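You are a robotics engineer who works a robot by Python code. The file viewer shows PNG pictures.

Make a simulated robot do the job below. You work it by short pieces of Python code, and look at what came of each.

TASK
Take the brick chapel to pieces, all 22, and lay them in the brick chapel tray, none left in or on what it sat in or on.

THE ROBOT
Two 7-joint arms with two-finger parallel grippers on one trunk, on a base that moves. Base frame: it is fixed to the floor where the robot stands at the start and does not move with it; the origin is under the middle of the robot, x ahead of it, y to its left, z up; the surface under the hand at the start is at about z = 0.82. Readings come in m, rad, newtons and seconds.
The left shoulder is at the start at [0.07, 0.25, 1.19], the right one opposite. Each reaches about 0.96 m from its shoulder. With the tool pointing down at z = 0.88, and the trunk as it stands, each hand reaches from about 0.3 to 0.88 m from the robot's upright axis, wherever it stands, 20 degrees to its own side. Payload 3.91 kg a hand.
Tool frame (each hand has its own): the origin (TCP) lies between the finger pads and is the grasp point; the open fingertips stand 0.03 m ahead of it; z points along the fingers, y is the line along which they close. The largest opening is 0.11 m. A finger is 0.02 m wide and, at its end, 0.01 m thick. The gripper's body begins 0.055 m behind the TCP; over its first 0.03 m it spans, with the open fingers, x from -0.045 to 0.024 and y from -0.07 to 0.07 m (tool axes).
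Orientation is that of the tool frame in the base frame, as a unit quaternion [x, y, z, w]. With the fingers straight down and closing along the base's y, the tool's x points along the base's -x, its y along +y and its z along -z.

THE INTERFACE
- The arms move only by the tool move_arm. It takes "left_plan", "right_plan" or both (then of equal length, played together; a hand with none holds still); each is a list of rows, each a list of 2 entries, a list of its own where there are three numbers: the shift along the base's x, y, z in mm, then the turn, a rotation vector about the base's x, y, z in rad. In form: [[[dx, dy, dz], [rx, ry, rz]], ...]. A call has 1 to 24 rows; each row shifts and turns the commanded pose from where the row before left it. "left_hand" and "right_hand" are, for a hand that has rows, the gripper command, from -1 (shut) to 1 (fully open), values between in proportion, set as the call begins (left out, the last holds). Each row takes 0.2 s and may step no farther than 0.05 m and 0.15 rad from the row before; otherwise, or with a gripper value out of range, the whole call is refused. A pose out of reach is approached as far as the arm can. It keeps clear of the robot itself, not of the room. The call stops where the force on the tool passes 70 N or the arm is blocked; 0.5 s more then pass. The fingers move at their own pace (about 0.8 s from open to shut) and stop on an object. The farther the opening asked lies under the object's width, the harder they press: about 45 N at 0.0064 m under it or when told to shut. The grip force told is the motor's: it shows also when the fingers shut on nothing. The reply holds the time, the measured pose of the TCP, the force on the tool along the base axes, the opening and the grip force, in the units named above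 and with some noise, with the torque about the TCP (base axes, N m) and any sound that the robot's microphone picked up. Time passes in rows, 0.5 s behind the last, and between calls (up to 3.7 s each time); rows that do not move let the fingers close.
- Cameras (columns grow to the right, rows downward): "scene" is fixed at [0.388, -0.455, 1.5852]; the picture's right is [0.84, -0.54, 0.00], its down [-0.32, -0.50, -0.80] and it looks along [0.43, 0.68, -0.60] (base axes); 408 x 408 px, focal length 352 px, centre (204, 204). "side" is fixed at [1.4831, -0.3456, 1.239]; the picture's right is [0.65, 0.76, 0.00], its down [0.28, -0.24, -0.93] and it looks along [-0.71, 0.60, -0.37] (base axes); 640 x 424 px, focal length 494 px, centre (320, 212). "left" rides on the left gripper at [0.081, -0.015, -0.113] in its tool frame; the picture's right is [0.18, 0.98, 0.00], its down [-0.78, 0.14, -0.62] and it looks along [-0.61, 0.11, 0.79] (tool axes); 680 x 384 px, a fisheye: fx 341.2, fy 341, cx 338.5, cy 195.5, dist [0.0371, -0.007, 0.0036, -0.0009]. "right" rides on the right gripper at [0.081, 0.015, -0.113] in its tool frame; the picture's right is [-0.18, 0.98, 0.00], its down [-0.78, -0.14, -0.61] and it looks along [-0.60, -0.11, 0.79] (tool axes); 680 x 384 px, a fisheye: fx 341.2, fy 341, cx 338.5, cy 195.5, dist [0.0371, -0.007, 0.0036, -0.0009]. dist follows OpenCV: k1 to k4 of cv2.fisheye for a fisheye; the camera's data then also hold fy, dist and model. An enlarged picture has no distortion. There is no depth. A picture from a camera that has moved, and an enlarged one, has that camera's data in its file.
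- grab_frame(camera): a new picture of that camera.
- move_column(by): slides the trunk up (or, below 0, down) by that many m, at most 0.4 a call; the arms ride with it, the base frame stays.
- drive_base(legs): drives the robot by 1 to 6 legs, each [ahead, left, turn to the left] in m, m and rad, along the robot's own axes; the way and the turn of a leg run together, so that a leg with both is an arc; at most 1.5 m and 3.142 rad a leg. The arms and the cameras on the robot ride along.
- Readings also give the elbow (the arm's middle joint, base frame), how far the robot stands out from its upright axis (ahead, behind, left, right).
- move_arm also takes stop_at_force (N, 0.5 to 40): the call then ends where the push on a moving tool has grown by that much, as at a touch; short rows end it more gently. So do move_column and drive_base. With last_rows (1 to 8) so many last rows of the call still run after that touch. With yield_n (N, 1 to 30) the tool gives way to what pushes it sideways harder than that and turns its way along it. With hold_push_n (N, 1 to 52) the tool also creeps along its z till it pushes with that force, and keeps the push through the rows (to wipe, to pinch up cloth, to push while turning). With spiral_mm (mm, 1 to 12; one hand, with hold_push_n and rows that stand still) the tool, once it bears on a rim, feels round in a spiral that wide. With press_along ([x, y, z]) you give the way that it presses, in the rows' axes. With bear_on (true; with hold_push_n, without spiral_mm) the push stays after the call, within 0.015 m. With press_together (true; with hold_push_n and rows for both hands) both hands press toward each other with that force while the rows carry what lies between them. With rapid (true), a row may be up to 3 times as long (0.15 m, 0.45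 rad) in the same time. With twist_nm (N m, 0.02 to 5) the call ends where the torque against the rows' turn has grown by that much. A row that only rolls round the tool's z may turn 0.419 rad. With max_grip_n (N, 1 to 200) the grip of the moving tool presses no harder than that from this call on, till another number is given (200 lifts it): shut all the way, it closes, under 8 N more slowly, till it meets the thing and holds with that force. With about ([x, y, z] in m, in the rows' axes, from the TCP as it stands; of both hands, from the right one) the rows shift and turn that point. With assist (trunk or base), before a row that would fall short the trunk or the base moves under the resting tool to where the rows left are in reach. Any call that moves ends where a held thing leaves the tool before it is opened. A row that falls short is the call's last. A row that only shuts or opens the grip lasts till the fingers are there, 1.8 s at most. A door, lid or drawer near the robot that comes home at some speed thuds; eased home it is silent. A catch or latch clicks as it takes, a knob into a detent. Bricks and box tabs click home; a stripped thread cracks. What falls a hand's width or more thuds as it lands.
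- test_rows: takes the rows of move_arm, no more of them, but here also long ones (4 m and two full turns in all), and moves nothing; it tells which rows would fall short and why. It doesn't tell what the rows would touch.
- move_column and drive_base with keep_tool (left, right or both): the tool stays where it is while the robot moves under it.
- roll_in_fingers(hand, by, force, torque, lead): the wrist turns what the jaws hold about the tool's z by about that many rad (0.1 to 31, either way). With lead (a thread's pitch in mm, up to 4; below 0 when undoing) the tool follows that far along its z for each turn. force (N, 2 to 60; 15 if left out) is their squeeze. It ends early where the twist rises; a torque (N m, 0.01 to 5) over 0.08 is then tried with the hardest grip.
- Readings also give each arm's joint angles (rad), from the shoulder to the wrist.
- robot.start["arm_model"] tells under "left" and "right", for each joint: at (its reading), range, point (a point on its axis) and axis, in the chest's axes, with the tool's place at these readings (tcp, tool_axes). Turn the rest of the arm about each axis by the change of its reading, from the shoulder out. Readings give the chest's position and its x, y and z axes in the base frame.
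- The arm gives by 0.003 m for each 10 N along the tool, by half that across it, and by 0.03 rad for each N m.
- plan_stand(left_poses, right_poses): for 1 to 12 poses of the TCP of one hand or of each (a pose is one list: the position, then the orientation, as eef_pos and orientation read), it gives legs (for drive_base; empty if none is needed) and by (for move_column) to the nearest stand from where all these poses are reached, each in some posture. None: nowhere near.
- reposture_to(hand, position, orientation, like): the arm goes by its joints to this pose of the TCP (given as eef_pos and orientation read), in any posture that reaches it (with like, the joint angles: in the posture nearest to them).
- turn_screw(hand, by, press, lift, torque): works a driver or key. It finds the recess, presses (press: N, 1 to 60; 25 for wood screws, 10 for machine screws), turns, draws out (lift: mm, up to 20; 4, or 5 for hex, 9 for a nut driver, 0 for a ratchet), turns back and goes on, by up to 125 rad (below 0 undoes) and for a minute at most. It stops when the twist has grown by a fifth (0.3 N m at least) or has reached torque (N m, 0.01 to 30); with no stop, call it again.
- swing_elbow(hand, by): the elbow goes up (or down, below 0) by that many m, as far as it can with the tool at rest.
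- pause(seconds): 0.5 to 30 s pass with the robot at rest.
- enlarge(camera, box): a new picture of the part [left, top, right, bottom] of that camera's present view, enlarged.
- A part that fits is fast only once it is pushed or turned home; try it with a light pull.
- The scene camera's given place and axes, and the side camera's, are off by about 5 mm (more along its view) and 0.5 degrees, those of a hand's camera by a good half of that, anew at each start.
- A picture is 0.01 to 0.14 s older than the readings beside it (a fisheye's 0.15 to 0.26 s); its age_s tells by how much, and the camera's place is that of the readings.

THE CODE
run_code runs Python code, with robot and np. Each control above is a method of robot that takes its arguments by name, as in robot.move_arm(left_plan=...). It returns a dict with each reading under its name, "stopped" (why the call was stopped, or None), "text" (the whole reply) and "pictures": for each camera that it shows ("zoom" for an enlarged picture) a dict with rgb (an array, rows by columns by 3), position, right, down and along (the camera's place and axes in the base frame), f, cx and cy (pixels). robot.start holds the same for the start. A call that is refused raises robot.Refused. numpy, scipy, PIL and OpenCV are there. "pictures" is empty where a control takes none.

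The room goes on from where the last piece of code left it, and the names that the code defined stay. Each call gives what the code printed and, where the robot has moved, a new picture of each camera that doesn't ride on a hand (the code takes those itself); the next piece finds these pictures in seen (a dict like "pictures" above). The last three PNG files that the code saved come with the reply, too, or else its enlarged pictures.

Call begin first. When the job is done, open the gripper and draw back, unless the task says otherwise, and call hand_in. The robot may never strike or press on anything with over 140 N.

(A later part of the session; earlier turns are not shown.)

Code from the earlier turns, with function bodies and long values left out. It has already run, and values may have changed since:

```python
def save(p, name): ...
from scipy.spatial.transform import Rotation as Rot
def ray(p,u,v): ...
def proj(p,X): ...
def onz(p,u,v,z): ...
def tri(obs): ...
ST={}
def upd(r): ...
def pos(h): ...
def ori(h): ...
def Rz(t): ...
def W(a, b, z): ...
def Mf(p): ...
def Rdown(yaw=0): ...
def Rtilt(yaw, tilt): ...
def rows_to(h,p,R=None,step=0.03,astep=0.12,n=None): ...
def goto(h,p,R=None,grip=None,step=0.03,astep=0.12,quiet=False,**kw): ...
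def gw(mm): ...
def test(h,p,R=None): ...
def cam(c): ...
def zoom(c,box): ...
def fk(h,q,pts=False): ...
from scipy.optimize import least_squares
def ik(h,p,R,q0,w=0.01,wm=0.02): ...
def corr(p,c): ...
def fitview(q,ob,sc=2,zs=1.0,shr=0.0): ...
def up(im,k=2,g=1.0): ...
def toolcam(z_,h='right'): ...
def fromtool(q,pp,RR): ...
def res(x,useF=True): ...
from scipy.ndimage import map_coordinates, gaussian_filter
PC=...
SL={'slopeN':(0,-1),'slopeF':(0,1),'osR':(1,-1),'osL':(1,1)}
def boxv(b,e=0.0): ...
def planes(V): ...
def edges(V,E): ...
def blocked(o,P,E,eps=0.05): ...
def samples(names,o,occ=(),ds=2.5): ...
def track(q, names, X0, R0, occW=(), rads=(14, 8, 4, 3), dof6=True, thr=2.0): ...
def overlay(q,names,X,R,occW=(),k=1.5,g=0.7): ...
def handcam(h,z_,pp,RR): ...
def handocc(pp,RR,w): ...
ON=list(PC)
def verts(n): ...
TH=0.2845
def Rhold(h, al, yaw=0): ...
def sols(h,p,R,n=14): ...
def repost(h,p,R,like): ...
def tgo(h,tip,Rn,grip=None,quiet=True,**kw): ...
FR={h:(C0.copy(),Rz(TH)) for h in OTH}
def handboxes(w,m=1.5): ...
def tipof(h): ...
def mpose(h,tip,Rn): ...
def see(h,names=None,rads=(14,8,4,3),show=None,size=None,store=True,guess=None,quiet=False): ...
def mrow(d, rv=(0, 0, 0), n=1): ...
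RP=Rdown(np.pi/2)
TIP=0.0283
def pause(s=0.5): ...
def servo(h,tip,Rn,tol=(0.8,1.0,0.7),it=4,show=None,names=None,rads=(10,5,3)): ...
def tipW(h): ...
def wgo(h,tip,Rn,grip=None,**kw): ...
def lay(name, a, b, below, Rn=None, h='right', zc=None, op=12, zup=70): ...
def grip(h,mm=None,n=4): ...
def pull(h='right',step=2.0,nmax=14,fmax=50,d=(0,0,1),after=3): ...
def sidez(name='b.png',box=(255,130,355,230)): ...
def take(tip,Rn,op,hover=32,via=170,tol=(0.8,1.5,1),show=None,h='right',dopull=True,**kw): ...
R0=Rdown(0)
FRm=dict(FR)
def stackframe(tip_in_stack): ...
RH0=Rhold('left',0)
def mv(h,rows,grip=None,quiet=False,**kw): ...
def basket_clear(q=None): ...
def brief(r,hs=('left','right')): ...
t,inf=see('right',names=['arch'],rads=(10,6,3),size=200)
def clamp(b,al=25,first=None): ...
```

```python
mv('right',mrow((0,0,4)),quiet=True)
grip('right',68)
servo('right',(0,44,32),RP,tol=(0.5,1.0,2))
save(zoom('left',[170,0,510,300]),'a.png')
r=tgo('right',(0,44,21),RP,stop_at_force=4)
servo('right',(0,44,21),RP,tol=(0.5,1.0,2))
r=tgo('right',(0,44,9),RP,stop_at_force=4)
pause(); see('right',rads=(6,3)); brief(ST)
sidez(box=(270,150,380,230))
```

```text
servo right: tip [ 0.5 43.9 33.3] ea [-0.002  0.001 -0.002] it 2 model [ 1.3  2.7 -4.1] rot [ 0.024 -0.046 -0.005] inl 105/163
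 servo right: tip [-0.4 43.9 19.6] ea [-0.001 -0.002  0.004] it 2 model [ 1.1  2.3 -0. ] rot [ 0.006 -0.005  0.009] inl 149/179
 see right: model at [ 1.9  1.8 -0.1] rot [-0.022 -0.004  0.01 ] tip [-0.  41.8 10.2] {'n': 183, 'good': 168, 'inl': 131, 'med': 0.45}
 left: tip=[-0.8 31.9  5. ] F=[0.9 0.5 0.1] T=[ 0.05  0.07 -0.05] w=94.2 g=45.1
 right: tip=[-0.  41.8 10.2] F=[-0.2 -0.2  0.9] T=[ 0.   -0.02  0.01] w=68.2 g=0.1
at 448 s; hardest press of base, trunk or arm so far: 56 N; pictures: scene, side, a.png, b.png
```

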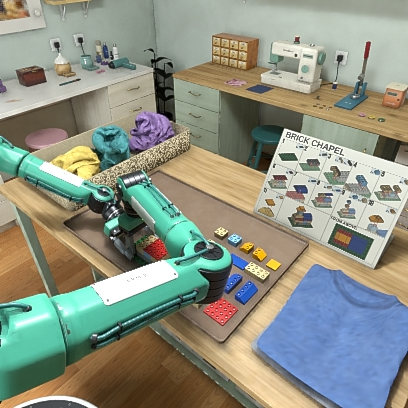

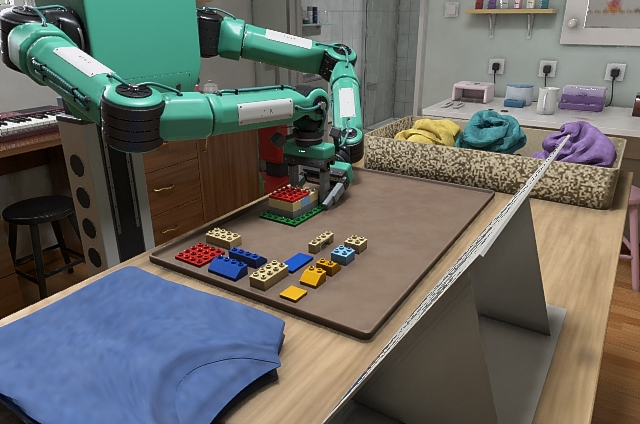

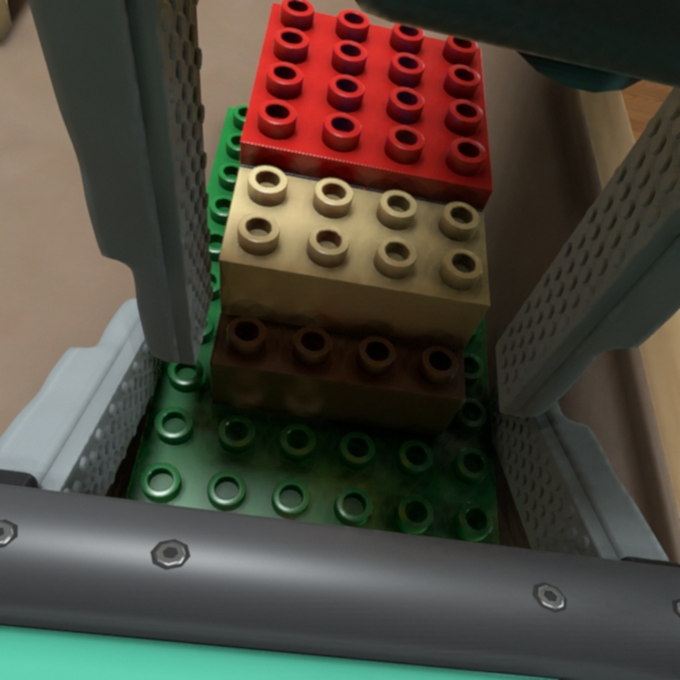

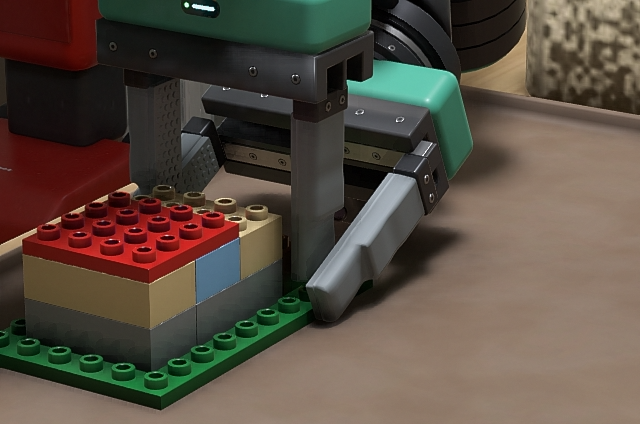

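```python
def track(q,names,X0,R0,occW=(),rads=(14,8,4,3),thr=2.0,lev=300):
    im=gaussian_filter(np.sqrt(q['rgb'].astype(float))*16,(0.8,0.8,0)); H,Wd=im.shape[:2]
    X,R=np.array(X0,float),R0
    for rad in rads:
        o=R.inv().apply(q['position']-X)*1000
        occ=[planes(R.inv().apply(V-X)*1000) for V in occW]
        P,T=samples(names,o,occ,ds=2.0)
        uv=proj(q,X+R.apply(P/1000)); t=proj(q,X+R.apply((P+T*.5)/1000))-uv; tl=np.linalg.norm(t,axis=1); t/=tl[:,None]+1e-9; nn=np.stack([-t[:,1],t[:,0]],1)
        ok=(uv[:,0]>rad+3)&(uv[:,0]<Wd-rad-4)&(uv[:,1]>rad+3)&(uv[:,1]<H-rad-4)&(tl>0.25)
        P,uv,t,nn=P[ok],uv[ok],t[ok],nn[ok]
        s=np.arange(-rad-1,rad+1.01,.5); prof=0
        for k in(-3,-1.5,0,1.5,3):
            xy=uv[:,None]+nn[:,None]*s[None,:,None]+t[:,None]*k-0.5
            prof=prof+np.stack([map_coordinates(im[...,c],[xy[...,1],xy[...,0]],order=1,mode='nearest') for c in range(3)],-1)/5
        g=np.linalg.norm(prof[:,2:]-prof[:,:-2],axis=2); ss=s[1:-1]
        pk=np.zeros_like(g,bool); pk[:,1:-1]=(g[:,1:-1]>=g[:,2:])&(g[:,1:-1]>=g[:,:-2])
        sc=np.sqrt(g)*pk*np.exp(-.5*(ss/(rad*.8))**2); j=sc.argmax(1); ii=np.arange(len(j)); j=np.clip(j,1,len(ss)-2)
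        gm=g[ii,j]; den=g[ii,j-1]-2*gm+g[ii,j+1]; off=ss[j]+.5*np.clip(.5*(g[ii,j-1]-g[ii,j+1])/np.where(den<-1e-6,den,-1e9),-1,1)
        good=(gm>thr)&(sc.max(1)>0); wt=np.sqrt(np.clip(gm/10,0,1))[good]
        Pg,ng,tg=P[good],nn[good],(uv+nn*off[:,None])[good]
        cen=Pg.mean(0); fs=max(.5,rad/5)
        def mk(x):
            R2=Rot.from_rotvec(x[3:6]/100)*R
            return X+R.apply(cen/1000)+x[:3]/1000-R2.apply(cen/1000),R2
        def err(x):
            X2,R2=mk(x); return ((proj(q,X2+R2.apply(Pg/1000))-tg)*ng).sum(1),R2
        def f(x):
            e,R2=err(x); e=e*wt; e=np.sign(e)*fs*np.sqrt(np.log1p((e/fs)**2))
            return np.r_[e,R2.apply([0,0,1])[:2]*lev,x*0.1]
        sol=least_squares(f,np.zeros(6),diff_step=None); e=err(sol.x)[0]; X,R=mk(sol.x)
    return X,R,dict(n=len(P),good=int(good.sum()),inl=int((abs(e)<1).sum()),med=float(np.median(abs(e)).round(2)))
see('right',rads=(10,6,3))
servo('right',(0,44.5,9),RP,tol=(0.7,0.9,1.5),show='a.png')
grip('right')
ok=pull(step=2.0,fmax=22)
sidez(box=(270,150,380,230))
```

```text
see right: model at [1.9 1.4 0. ] rot [-0.011 -0.002  0.007] tip [-0.1 42.3  9.7] {'n': 229, 'good': 203, 'inl': 168, 'med': 0.45}
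 servo right: tip [ 0.5 45.   8.8] ea [0.004 0.002 0.001] it 1 model [1.8 1.6 1. ] rot [ 0.005 -0.005  0.01 ] inl 187/223
 right: tip=[ 0.4 45.1  8.7] F=[-1.3 -0.3  1.2] T=[ 0.01 -0.04  0.02] w=62.3 g=44.5
 pull forces [2.6, 7.1, 9.3, -0.4, 0.8, 0.1, 0.2, -0.0, 0.1, -0.7, 1.3, 0.1, 0.3, -0.4]
 left: tip=[-0.3 32.1  5. ] F=[-0.3  0.3 -0.2] T=[-0.14 -0.13 -0.04] w=94.2 g=44.8
 right: tip=[-0.4 45.4 35.1] F=[ 0.6 -0.7  0.4] T=[-0.    0.03 -0.01] w=62.3 g=44.9
at 459 s; hardest press of base, trunk or arm so far: 56 N; pictures: scene, side, a.png, b.png
```

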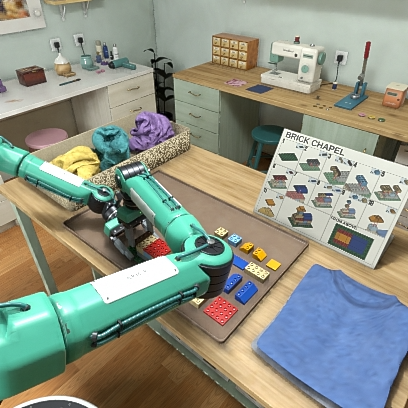

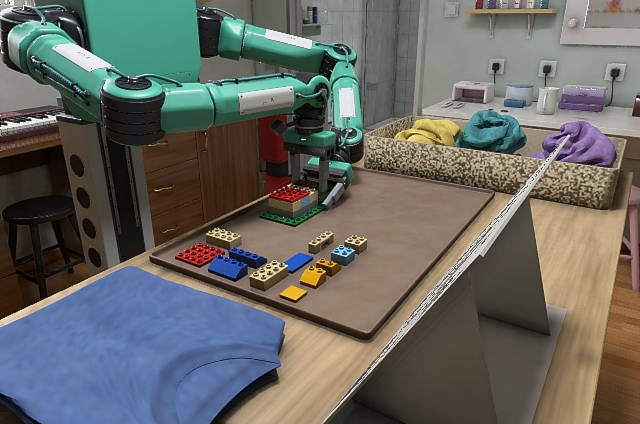

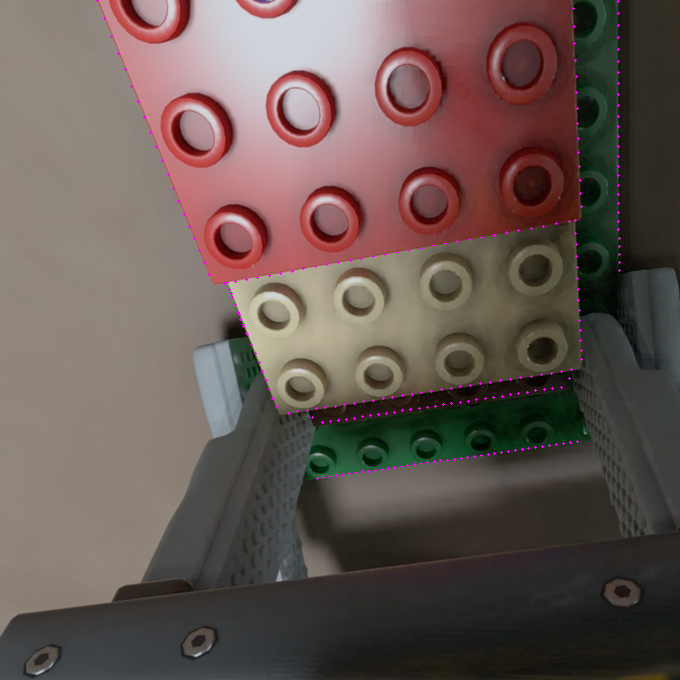

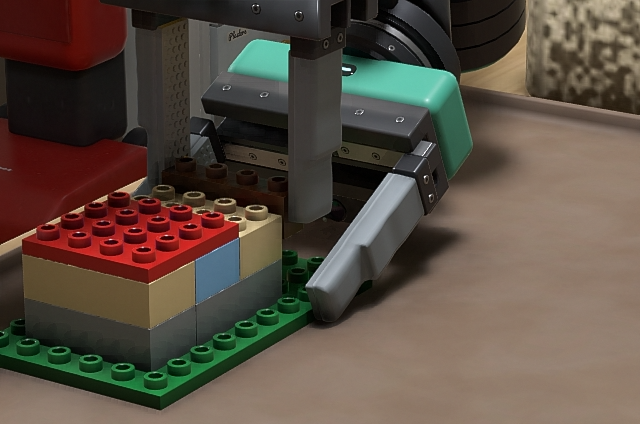

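```python
def pull(h='right',step=2.0,nmax=14,fmax=50,d=(0,0,1),after=3):
    fs=[]; popped=False
    for i in range(nmax):
        r=mv(h,mrow(np.array(d,float)*step),quiet=True); f=-r[h+'_contact_force'][2]; fs.append(round(f,1))
        if 'heard' in r['text'] or r['stopped']: popped='pop' in r['text']; break
        if max(fs)>4 and f<1.5: popped=True; break
        if f>fmax: break
    print(' pull forces',fs); brief(r)
    if popped and after:
        r=mv(h,mrow(np.array(d,float)*after*2,n=2),quiet=True); brief(r,(h,))
    return popped
ON.remove('brown')
mv('right',mrow((0,2,20),n=2)+mrow((0,0,22),n=2)+mrow((0,-30,10),n=2),quiet=True)
lay('brown',-18,-172,8.7)
grip('left',108)
mv('left',mrow((0,0,30),n=2),quiet=True)
def safe_left(tip,Rn):
    p=W(*tip)-Rn.apply([0,0,TIP]); q,e=ik('left',p,Rn,np.array(ST['left_joint angles']),w=0.02); return basket_clear(q),round(e,3)
print(safe_left((-20,60,100),Rhold('left',35)),safe_left((-40,170,190),Rhold('left',55)))
wgo('left',(-20,60,100),Rhold('left',35)); print(basket_clear())
wgo('left',(-40,170,190),Rhold('left',55)); print(basket_clear())
wgo('right',(-10,-100,100),RP,gw(80))
take((0,-16,9),RP,80,hover=55,tol=(0.8,2,1.5),dopull=False)
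print(ST['right_joint angles'])
print(robot.test_rows(right_plan=mrow((0,0,12))+mrow((0,20,0),(0,0,-np.pi),n=23))['text'])
```

```text
lay brown: tip [ -18.2 -172.9    0.9] expected z 2.3 w 62.3 touch True []
(np.float64(166.0), np.float64(0.0)) (np.float64(273.0), np.float64(0.0))
173.0
274.0
 servo right: tip [  0.2 -16.9  64. ] ea [ 0.001  0.002 -0.002] it 2 model [ 0.5  1.4 -0.3] rot [ 0.001 -0.006  0.006] inl 582/605
 servo right: tip [  0.1 -16.5  10.3] ea [ 0.001  0.002 -0.001] it 0 model [1.4 0.5 0.9] rot [ 0.001 -0.005  0.007] inl 393/409
 right: tip=[ -0.4 -16.4  10.6] F=[1.  2.  2.7] T=[-0.17  0.15  0.01] w=63.2 g=45.0
[1.272, 0.33, -1.492, 1.597, 1.29, -1.555, -0.319]
every row is in reach
at 484 s; hardest press of base, trunk or arm so far: 56 N; pictures: scene, side, 657_zoom.png, 660_zoom.png, 663_zoom.png
```

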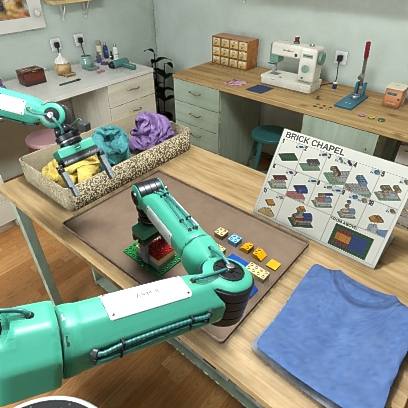

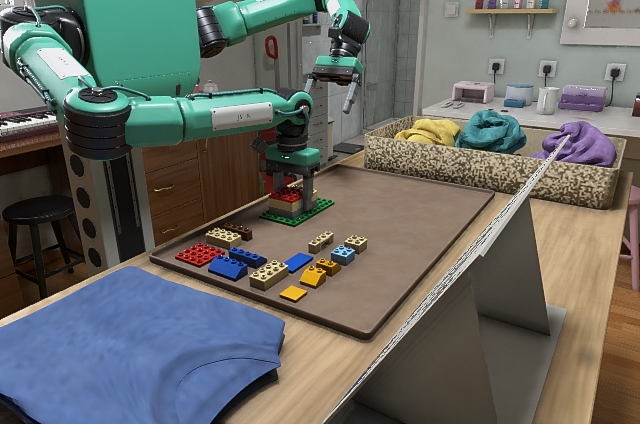

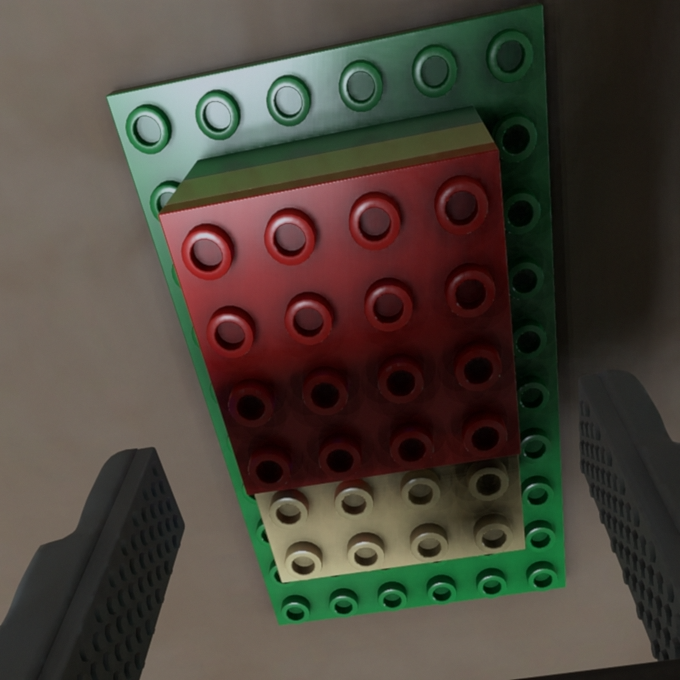

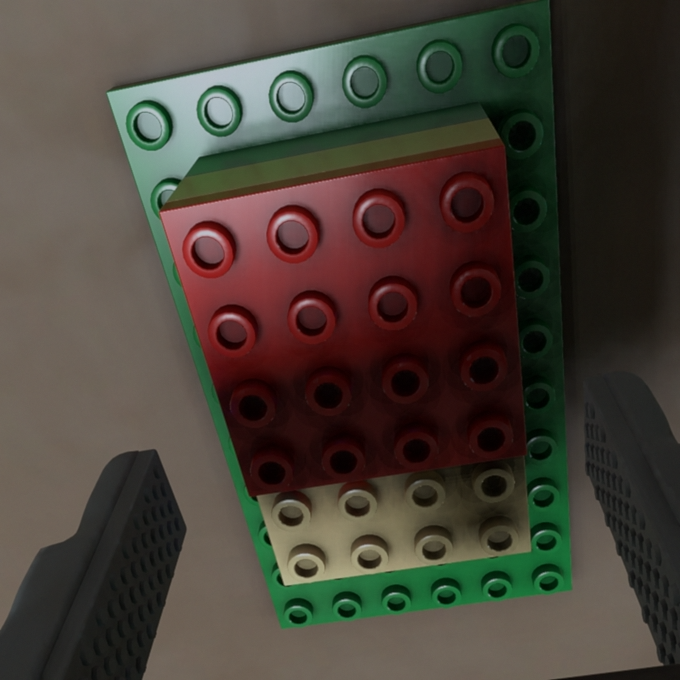

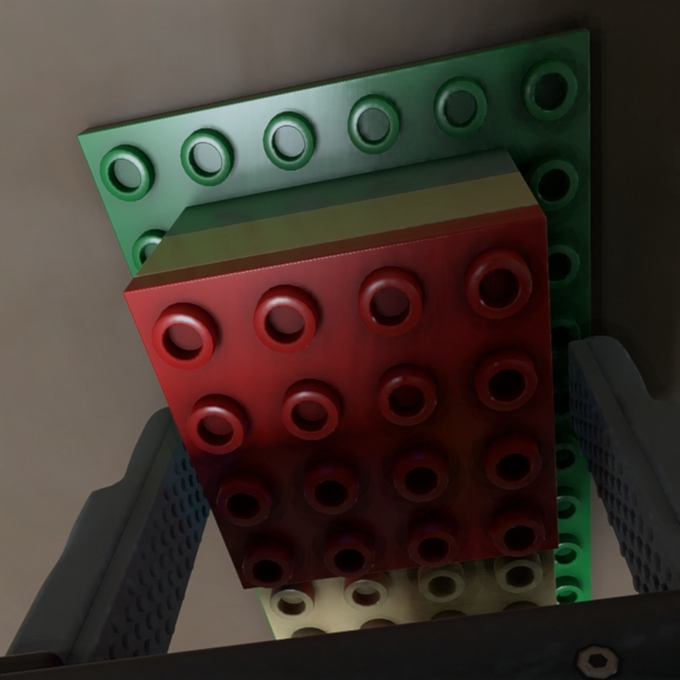

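```python
r=mv('right',mrow((0,0,20),n=3))
r=mv('right',mrow((0,22,0),(0,0,-np.pi),n=24)); print(ST['right_joint angles'], (ori('right')*Rdown(-np.pi/2).inv()).as_rotvec().round(3))
r=mv('right',mrow((0,0,-10),n=2),quiet=True)
r=mv('right',mrow((0,0,-16),n=16),stop_at_force=3)
assert r['stopped']
grip('right',80)
tw=tipW('right'); print(tw)
r=mv('right',mrow((0,0,75),n=4))
for n in PC:
    b=PC[n]; PC[n]=(-b[1],-b[0],-b[3],-b[2],b[4],b[5])
SL={k:(v[0],-v[1]) for k,v in SL.items()}
GEO={n:(verts(n),planes(verts(n))) for n in PC}
FR['right']=(W(tw[0],tw[1]-16.4,0),Rz(TH))
pause(); see('right',rads=(20,12,6,3),show='a.png')
```

```text
right: tip=[ -0.6 -17.7  29.3] F=[ 0.3 -0.3 -1.3] T=[-0.01  0.01 -0.02] w=63.2 g=44.5
 right: tip=[-1.3  8.9 30.5] F=[ 0.2 -0.2 -0.9] T=[ 0.01 -0.01  0.  ] w=63.2 g=44.9
[1.068, 0.215, -1.169, 1.573, 1.058, -1.824, 2.763] [-0.004 -0.002  0.004]
 right: tip=[-1.5  8.8 10.4] F=[-0.7  0.5 -0.4] T=[ 0.06 -0.03 -0.05] w=63.2 g=45.6
  STOPPED: stopped in row 11 (right hand): the force on the tool changed by as much as was asked; the
[-0.6624332   8.93206676 11.30028299]
 right: tip=[ 1.4  8.1 85.5] F=[-0.7  0.   0. ] T=[ 0.01 -0.01  0.02] w=80.3 g=0.1
 see right: model at [ 1.1 -7.  -0.9] rot [-0.002  0.006  0.006] tip [ 0.2 14.9 87.4] {'n': 620, 'good': 620, 'inl': 577, 'med': 0.26}
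at 497 s; hardest press of base, trunk or arm so far: 56 N; pictures: scene, side, a.png
```

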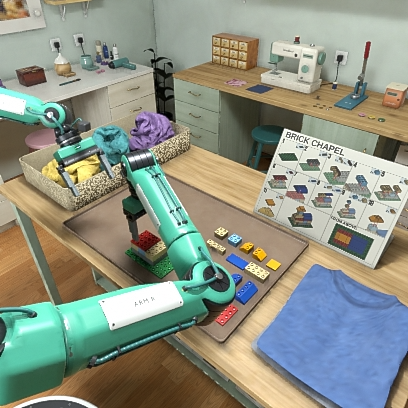

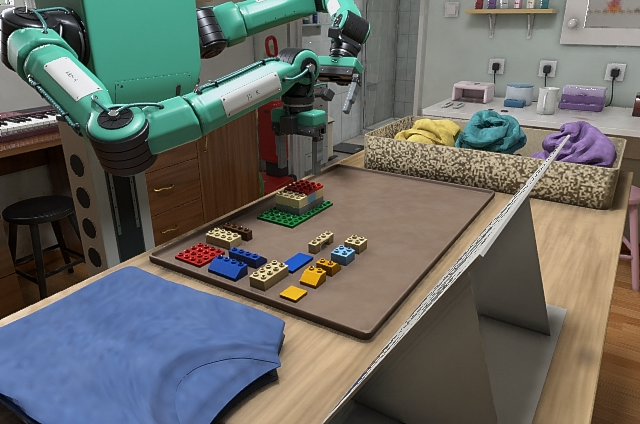

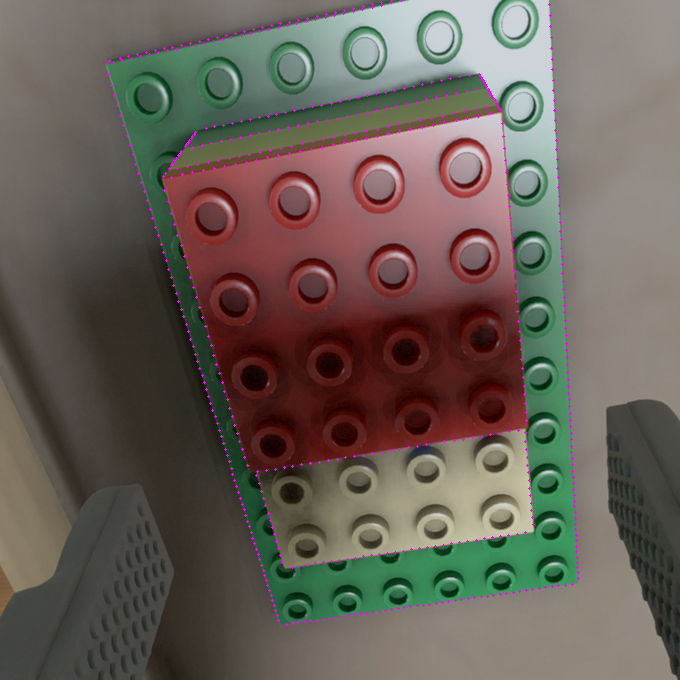

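```python
r=mv('right',mrow((20,-130,25),(0,0,np.pi),n=24),quiet=True); print(ST['right_joint angles'])
X,R=FR['right']; FR['left']=(X+np.array([0,0,-0.001]),Rz(TH+0.006))
wgo('left',(-10,50,110),Rhold('left',35),gw(84)); print(basket_clear())
RH=Rhold('left',17.5)
tgo('left',(0,29,70),RH); print(basket_clear()); pause(); see('left')
tgo('left',(0,29,28),RH,stop_at_force=5); print(basket_clear())
servo('left',(0,29,26),RH,tol=(0.8,1.2,2.5))
r=tgo('left',(0,29,16),RH,stop_at_force=4)
servo('left',(0,28.5,15.5),RH,tol=(0.8,1.0,0.6)); print(basket_clear())
grip('left')
take((0,45,39.3),RP,76,tol=(0.8,1.5,0.5),show='a.png',dopull=False)
ok=pull(step=2.5,fmax=42)
sidez(box=(270,150,380,230))
```

```text
[1.382, 0.562, -1.377, 1.716, 1.431, -1.679, -0.443]
180.0
83.0
 see left: model at [ 2.  -7.1 -1.2] rot [-0.001 -0.002  0.006] tip [ 0.3 28.3 66.4] {'n': 274, 'good': 267, 'inl': 220, 'med': 0.27}
66.0
 servo left: tip [ 0.5 29.1 27.2] ea [-0.003 -0.001  0.   ] it 0 model [ 1.6 -6.8 -0.9] rot [-0.002 -0.001  0.004] inl 206/285
 servo left: tip [-0.1 28.2 15. ] ea [-0.004 -0.003  0.001] it 1 model [ 1.5 -5.4 -0.3] rot [-0.001 -0.001  0.01 ] inl 239/336
63.0
 left: tip=[-0.8 27.5 14.1] F=[ 0.7 -0.4  0. ] T=[ 0.06 -0.03 -0.03] w=63.4 g=45.4
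 servo right: tip [-0.7 45.4 72.2] ea [ 0.006  0.005 -0.001] it 1 model [ 1.4 -7.   0.3] rot [ 0.013 -0.005  0.008] inl 262/312
 servo right: tip [ 0.5 45.9 39.2] ea [-0.004  0.001  0.   ] it 1 model [ 1.2 -6.4 -0.1] rot [ 0.01  -0.004  0.009] inl 220/342
 right: tip=[ 0.5 46.  39.2] F=[-2.  -2.2  0.3] T=[ 0.37 -0.02  0.14] w=62.7 g=45.5
 pull forces [4.7, 8.2, 11.4, 14.1, 18.9, 21.6, 25.6, 29.2, 31.6]
 left: tip=[ 0.9 27.5 27.9] F=[-2.5  1.4 31.7] T=[-0.4   0.06 -0.05] w=63.4 g=44.8
 right: tip=[ 1.9 43.9 51.9] F=[  2.   -1.7 -31.6] T=[ 0.04 -0.22  0.02] w=62.7 g=44.9
  >> heard: pop
 right: tip=[ 1.2 46.2 67.9] F=[-0.3  0.3  0.2] T=[-0.03  0.01  0.01] w=62.7 g=44.6
  >> heard: pop, pop
at 527 s; hardest press of base, trunk or arm so far: 56 N; pictures: scene, side, a.png, b.png
```

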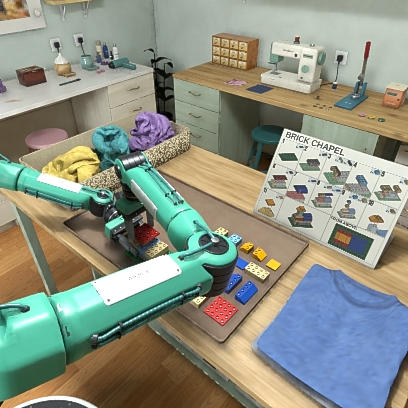

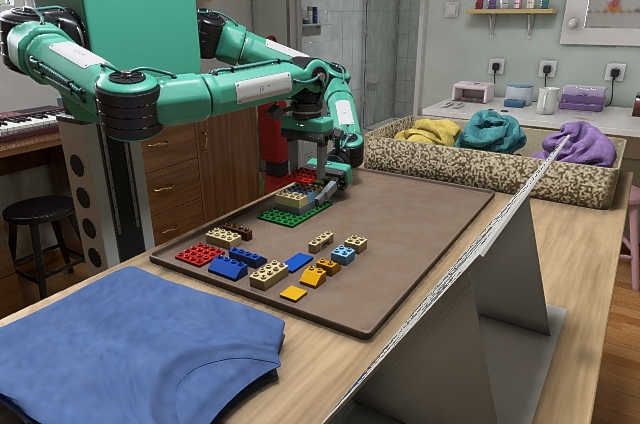

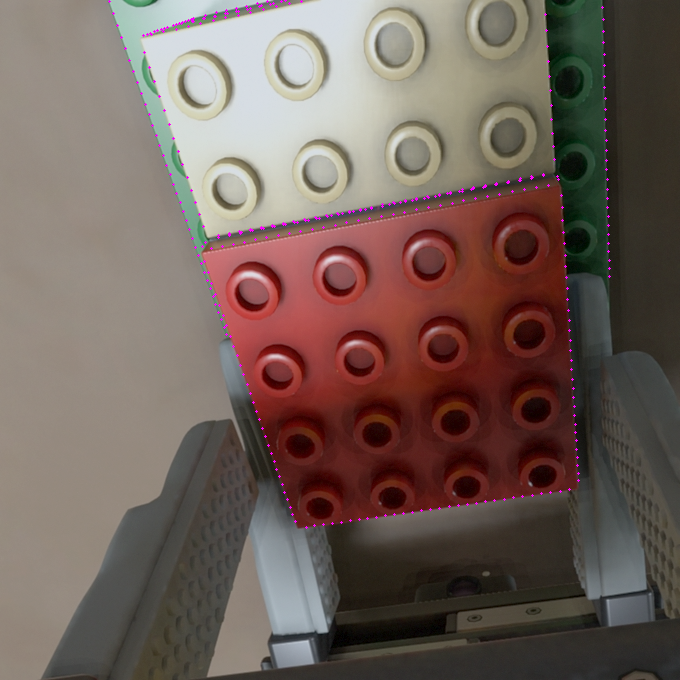

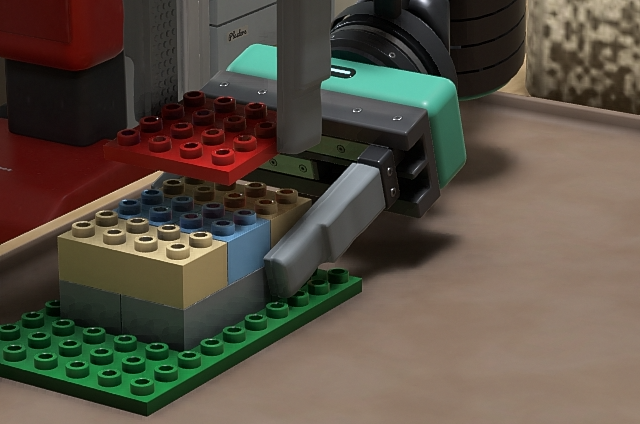

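```python
mv('right',mrow((0,0,12))+mrow((0,-15,10)),quiet=True); ON.remove('redA')
lay('redA',68,-171,0.8)
wgo('right',(50,-140,90),RP)
take((0,-16,23),RP,78,tol=(0.8,1.5,0.8),hover=38,dopull=False,show='a.png')
ok=pull(step=2.5,fmax=30)
sidez(box=(260,150,370,230))
```

```text
lay redA: tip [  69.9 -171.4   -1.1] expected z -5.6 w 62.7 touch True []
 servo right: tip [ -0.3 -17.1  61.5] ea [-0.    -0.007 -0.002] it 1 model [ 0.3 -6.2  1.4] rot [ 0.008 -0.005  0.007] inl 467/589
 servo right: tip [  0.4 -16.8  23.5] ea [-0.002  0.007 -0.003] it 0 model [ 1.  -5.4 -0.2] rot [-0.003 -0.01   0.007] inl 376/436
 right: tip=[  0.4 -16.7  23.5] F=[-2.2  0.  -0.2] T=[ 0.02  0.03 -0.02] w=62.6 g=44.9
 pull forces [4.4, 6.2, 9.2, 10.6, 13.0]
 left: tip=[ 1.5 27.6 20.8] F=[ 1.7  0.6 11. ] T=[-0.72  0.11  0.17] w=63.4 g=44.8
 right: tip=[  2.2 -17.3  33.2] F=[ -2.9  -0.9 -13. ] T=[-0.15 -0.08  0.05] w=62.6 g=45.0
  >> heard: pop
 right: tip=[  1.4 -18.4  37. ] F=[ -0.5   2.4 -17.4] T=[-0.    0.02  0.  ] w=62.6 g=44.5
at 549 s; hardest press of base, trunk or arm so far: 56 N; pictures: scene, side, a.png, b.png
```

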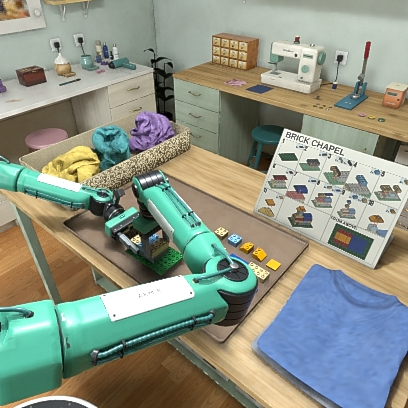

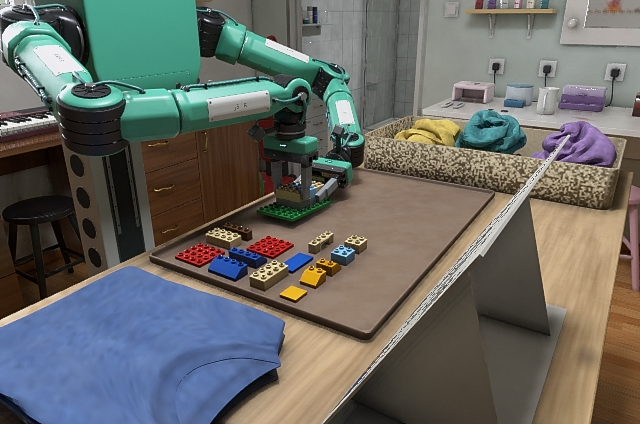

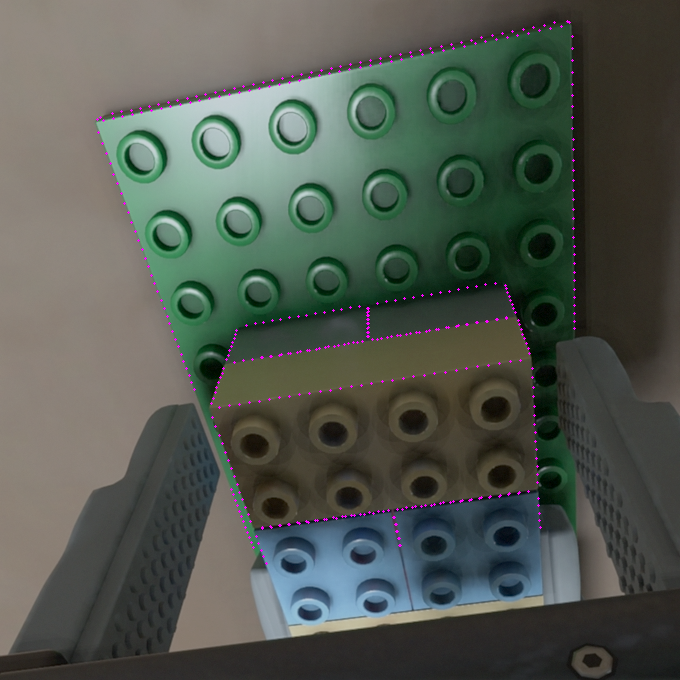

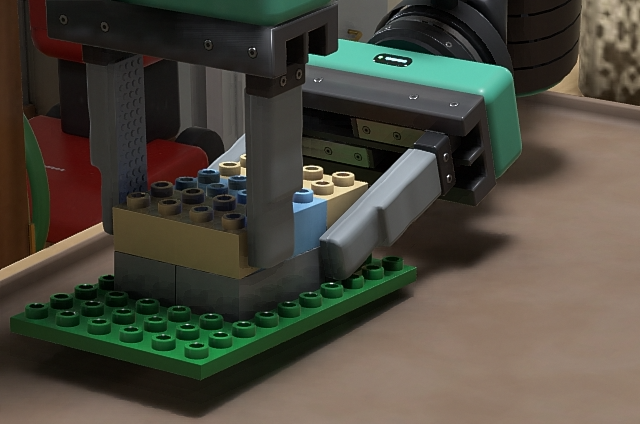

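```python
for i in range(6):
    r=mv('left',mrow((0,0,-2.5)),quiet=True); brief(r)
    if 'heard' in r['text'] or abs(r['right_contact_force'][2])<3 or abs(r['right_contact_force'][2])>30: break
sidez(box=(260,150,370,230))
```

```text
left: tip=[ 0.5 26.6 22.1] F=[ 0.8 -1.1 15.6] T=[-1.09 -0.01  0.04] w=63.5 g=44.5
 right: tip=[  1.4 -18.5  37.4] F=[ -1.5   1.8 -17.5] T=[-0.07  0.02  0.02] w=62.6 g=44.8
 left: tip=[-0.  26.5 14.6] F=[ 0.8 -0.6 13.3] T=[0.28 0.08 0.1 ] w=63.5 g=44.7
 right: tip=[  2.9 -18.   44.8] F=[-0.1 -0.5  0.1] T=[0.   0.01 0.03] w=62.6 g=45.1
at 550 s; hardest press of base, trunk or arm so far: 56 N; pictures: scene, side, b.png
```

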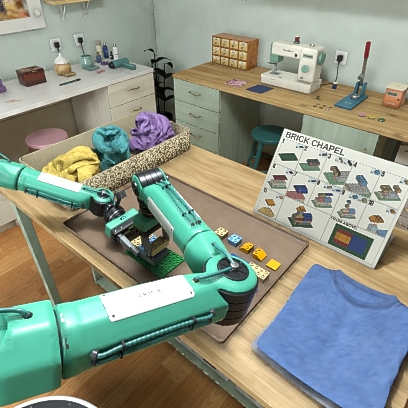

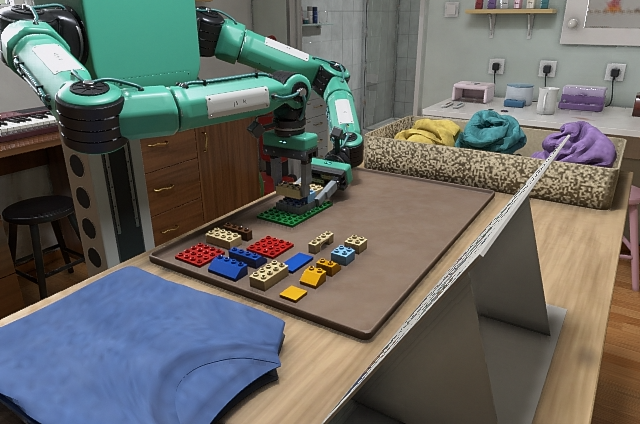

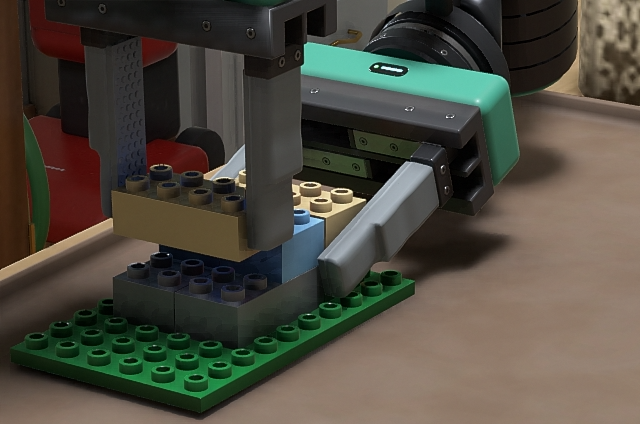

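```python
r=mv('left',mrow((0,0,4),n=2))
mv('right',mrow((0,-4,12))+mrow((0,-15,15)),quiet=True); ON.remove('tanB')
lay('tanB',70,-122,4.3)
grip('left',108)
mv('left',mrow((0,0,10)),quiet=True); pause(); see('left',rads=(14,8,4))
clamp(40)
wgo('right',(50,-100,100),RP)
take((0,46,24),RP,70,tol=(0.6,1.5,0.8),hover=40,dopull=False,show='a.png')
ok=pull(step=2.5,fmax=30,after=0)
sidez(box=(270,150,380,230))
```

```text
left: tip=[-0.3 26.8 14.8] F=[ 1.7 -2.4  2.9] T=[0.07 0.03 0.04] w=63.5 g=44.8
  >> heard: pop
 lay tanB: tip [  68.9 -123.5   -2.4] expected z -2.1 w 62.6 touch True []
 see left: model at [ 1.5 -6.7 -1.1] rot [-0.001 -0.002  0.006] tip [-0.  28.8 25.1] {'n': 378, 'good': 377, 'inl': 242, 'med': 0.71}
 servo left: tip [ 0.1 40.5 24. ] ea [0.007 0.006 0.004] it 0 model [ 1.2 -7.3 -0.2] rot [-0.004 -0.004  0.008] inl 374/516
 servo left: tip [-0.8 39.3  7.5] ea [-0.003  0.003 -0.004] it 0 model [ 1.  -6.9 -0.8] rot [-0.006 -0.003  0.008] inl 329/508
 see left: model at [ 0.8 -6.9 -1.2] rot [-0.005 -0.001  0.008] tip [-1.  40.1  3.7] {'n': 513, 'good': 502, 'inl': 315, 'med': 0.56}
basket clear 68.0
 left: tip=[-0.4 39.8  4.2] F=[-0.1  2.2  0.6] T=[-0.16 -0.06 -0.01] w=94.2 g=44.7
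 servo right: tip [ 0.1 46.9 64.4] ea [ 0.002 -0.001 -0.001] it 1 model [ 0.9 -7.9  0.1] rot [0.004 0.    0.011] inl 278/377
 servo right: tip [-0.4 45.9 24.2] ea [-0.002  0.001 -0.003] it 1 model [ 0.9 -7.7 -0.4] rot [0.001 0.001 0.009] inl 338/417
 right: tip=[-0.5 46.3 25.4] F=[-1.3 -0.4 -0.7] T=[ 0.1  -0.06 -0.01] w=62.4 g=44.6
 pull forces [4.6, 6.7, 9.4, 14.3, 16.4, 0.7]
 left: tip=[-0.  39.7  3.3] F=[-0.9 -2.   1.6] T=[-0.1  -0.06 -0.03] w=94.2 g=45.0
 right: tip=[-0.6 45.  40.7] F=[ 0.6  0.9 -0.7] T=[0.08 0.02 0.  ] w=62.4 g=44.5
  >> heard: pop
at 582 s; hardest press of base, trunk or arm so far: 56 N; pictures: scene, side, a.png, b.png
```

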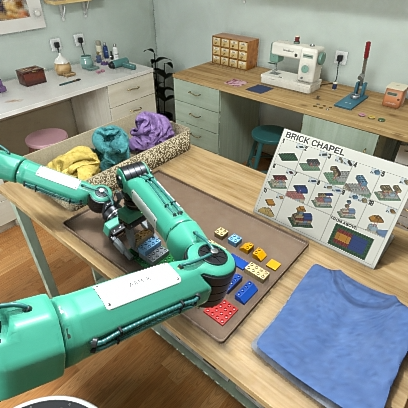

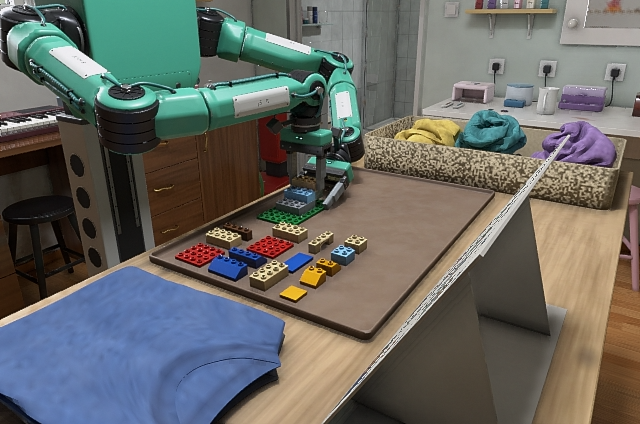

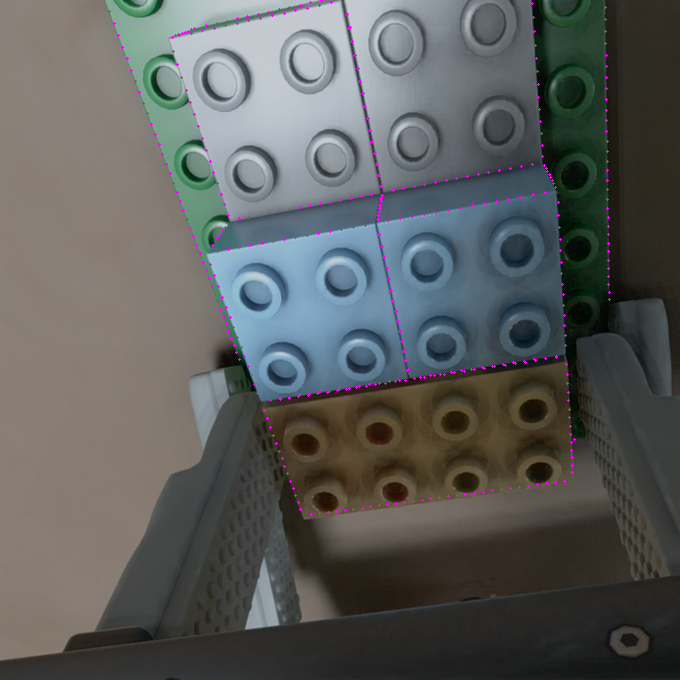

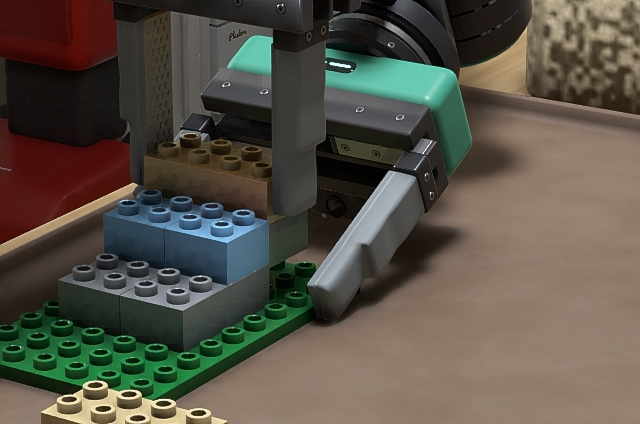

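```python
ON.remove('tanA'); ON.remove('greyX')
mv('right',mrow((0,2,15),n=2)+mrow((0,0,30),n=2),quiet=True)
wgo('right',(0,-34,129),RP)
grip('left',108)
FRm=dict(FR)
mv('left',mrow((0,0,25),n=2),quiet=True)
wgo('left',(0,10,108),Rhold('left',25)); print(basket_clear())
pause(); FR['left']=stackframe((0,46.3,25.0))
tgo('left',(0,85,7),RH0,gw(82)); pause(); print('clear',basket_clear())
FR['left']=stackframe((0,46.3,25.0))
see('left',names=['tanA','greyX'],rads=(16,10,6,3),show='a.png',size=230)
```

```text
147.0
clear 75.0
 see left: model at [ -5.9 -81.  103.8] rot [-0.002 -0.    -0.069] tip [-2.  83.3  8.8] {'n': 196, 'good': 118, 'inl': 58, 'med': 1.04}
at 590 s; hardest press of base, trunk or arm so far: 56 N; pictures: scene, side, a.png
```

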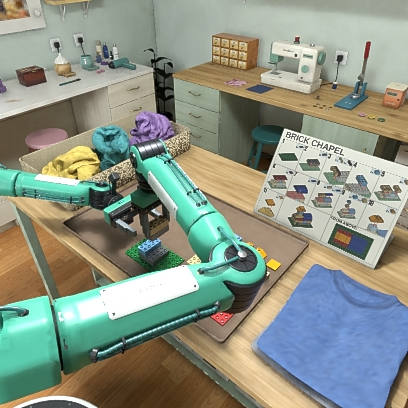

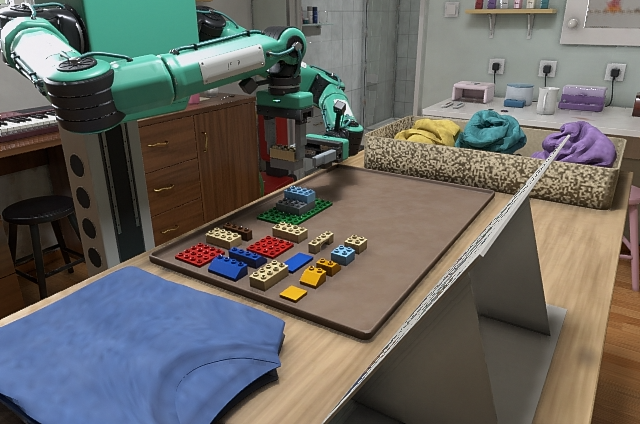

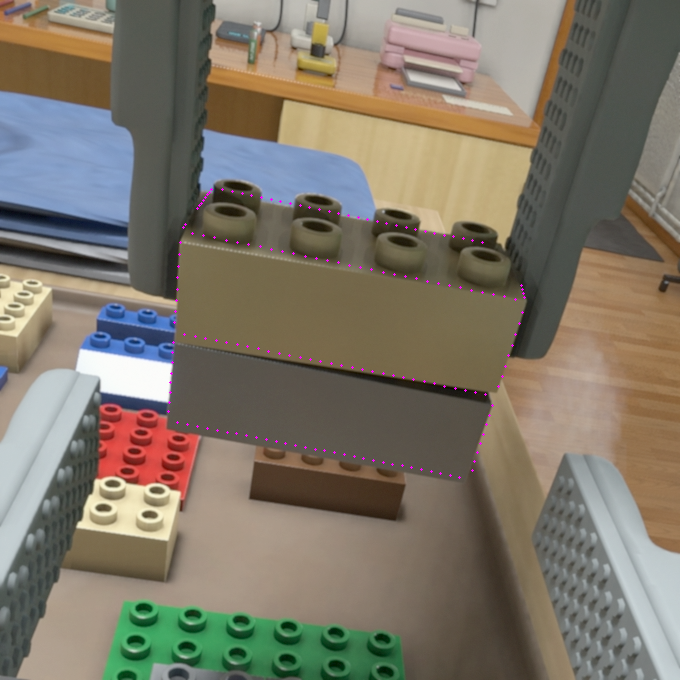

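```python
FR['left']=stackframe((0,46.3,25.0))
see('left',names=['tanA'],rads=(16,10,6,3),size=230)
print(Mf(stackframe((0,46.3,25.0))[0]).round(1))
X,R=FR['left']
if abs((Rz(-TH)*R).as_rotvec()[2])>0.025: FR['left']=stackframe((0,46.3,25.0)); print('using readings')
r=tgo('left',(0,40,5.5),RH0,stop_at_force=3)
pause(); see('left',names=['tanA'],rads=(12,6,3),size=230,show='a.png',store=False); brief(ST)
sidez(box=(260,120,370,200))
```

```text
see left: model at [ -3.5 -80.4 105.9] rot [-0.002 -0.001 -0.028] tip [-0.9 82.7  6.7] {'n': 113, 'good': 61, 'inl': 28, 'med': 1.06}
[ -0.3 -82.9 105.4]
using readings
 see left: model at [ -0.9 -82.1 105.1] rot [-0.     0.001  0.019] tip [ 0.9 38.5  7.7] {'n': 111, 'good': 61, 'inl': 31, 'med': 0.87}
 left: tip=[-0.3 39.4  7.3] F=[-0.6 -0.3  0.4] T=[-0.    0.02  0.03] w=82.5 g=0.1
 right: tip=[ -1.7 -29.  130.9] F=[ 0.3 -0.6 -1. ] T=[0.04 0.01 0.  ] w=62.4 g=45.3
at 592 s; hardest press of base, trunk or arm so far: 56 N; pictures: scene, side, a.png, b.png
```

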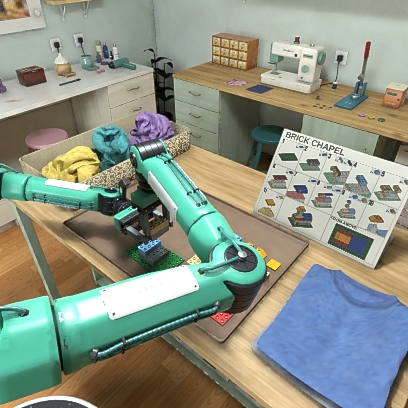

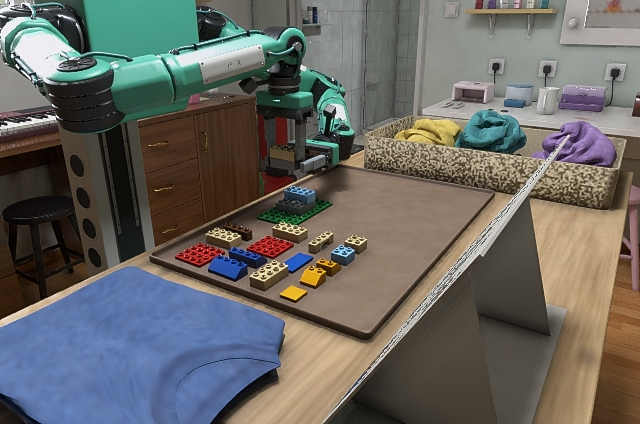

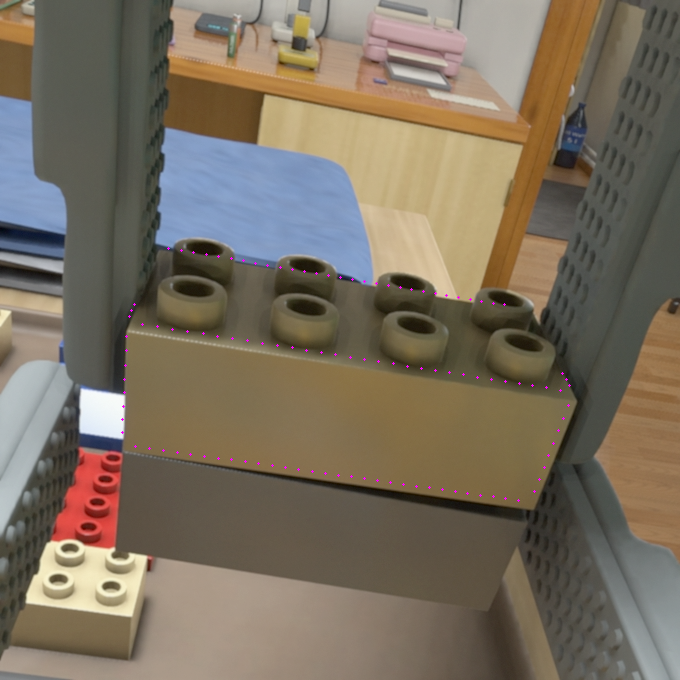

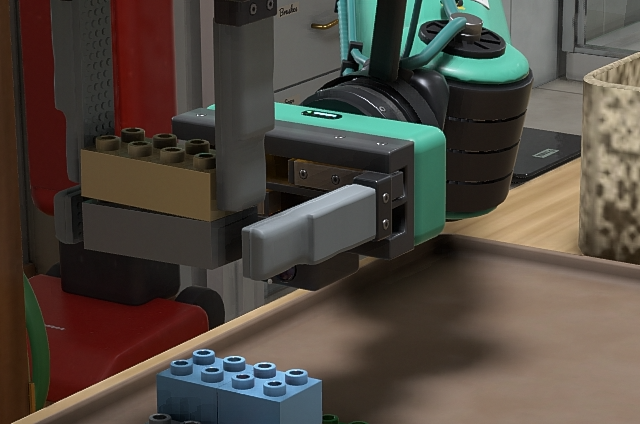

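```python
mv('left',mrow((0,0,-2.5),n=2),quiet=True)
grip('left')
ok=pull(step=2.0,fmax=28,nmax=9)
sidez(box=(260,120,370,200))
```

```text
left: tip=[ 0.1 38.7  4.7] F=[-2.4  1.1  0.1] T=[ 0.02 -0.08  0.  ] w=62.9 g=45.1
 pull forces [1.4, 5.5, 6.8, 8.4, 11.9, 14.6, 18.7, -0.3]
 left: tip=[ 1.2 38.7  4.5] F=[-1.2  0.6  0.1] T=[ 0.02 -0.02  0.01] w=62.9 g=45.0
 right: tip=[ -0.9 -28.8 145. ] F=[0.5 0.6 0.3] T=[0.02 0.   0.  ] w=62.4 g=45.3
 right: tip=[ -0.8 -28.  149.4] F=[ 0.6  0.  -0.6] T=[ 0.01 -0.   -0.01] w=62.4 g=44.6
at 600 s; hardest press of base, trunk or arm so far: 56 N; pictures: scene, side, b.png
```

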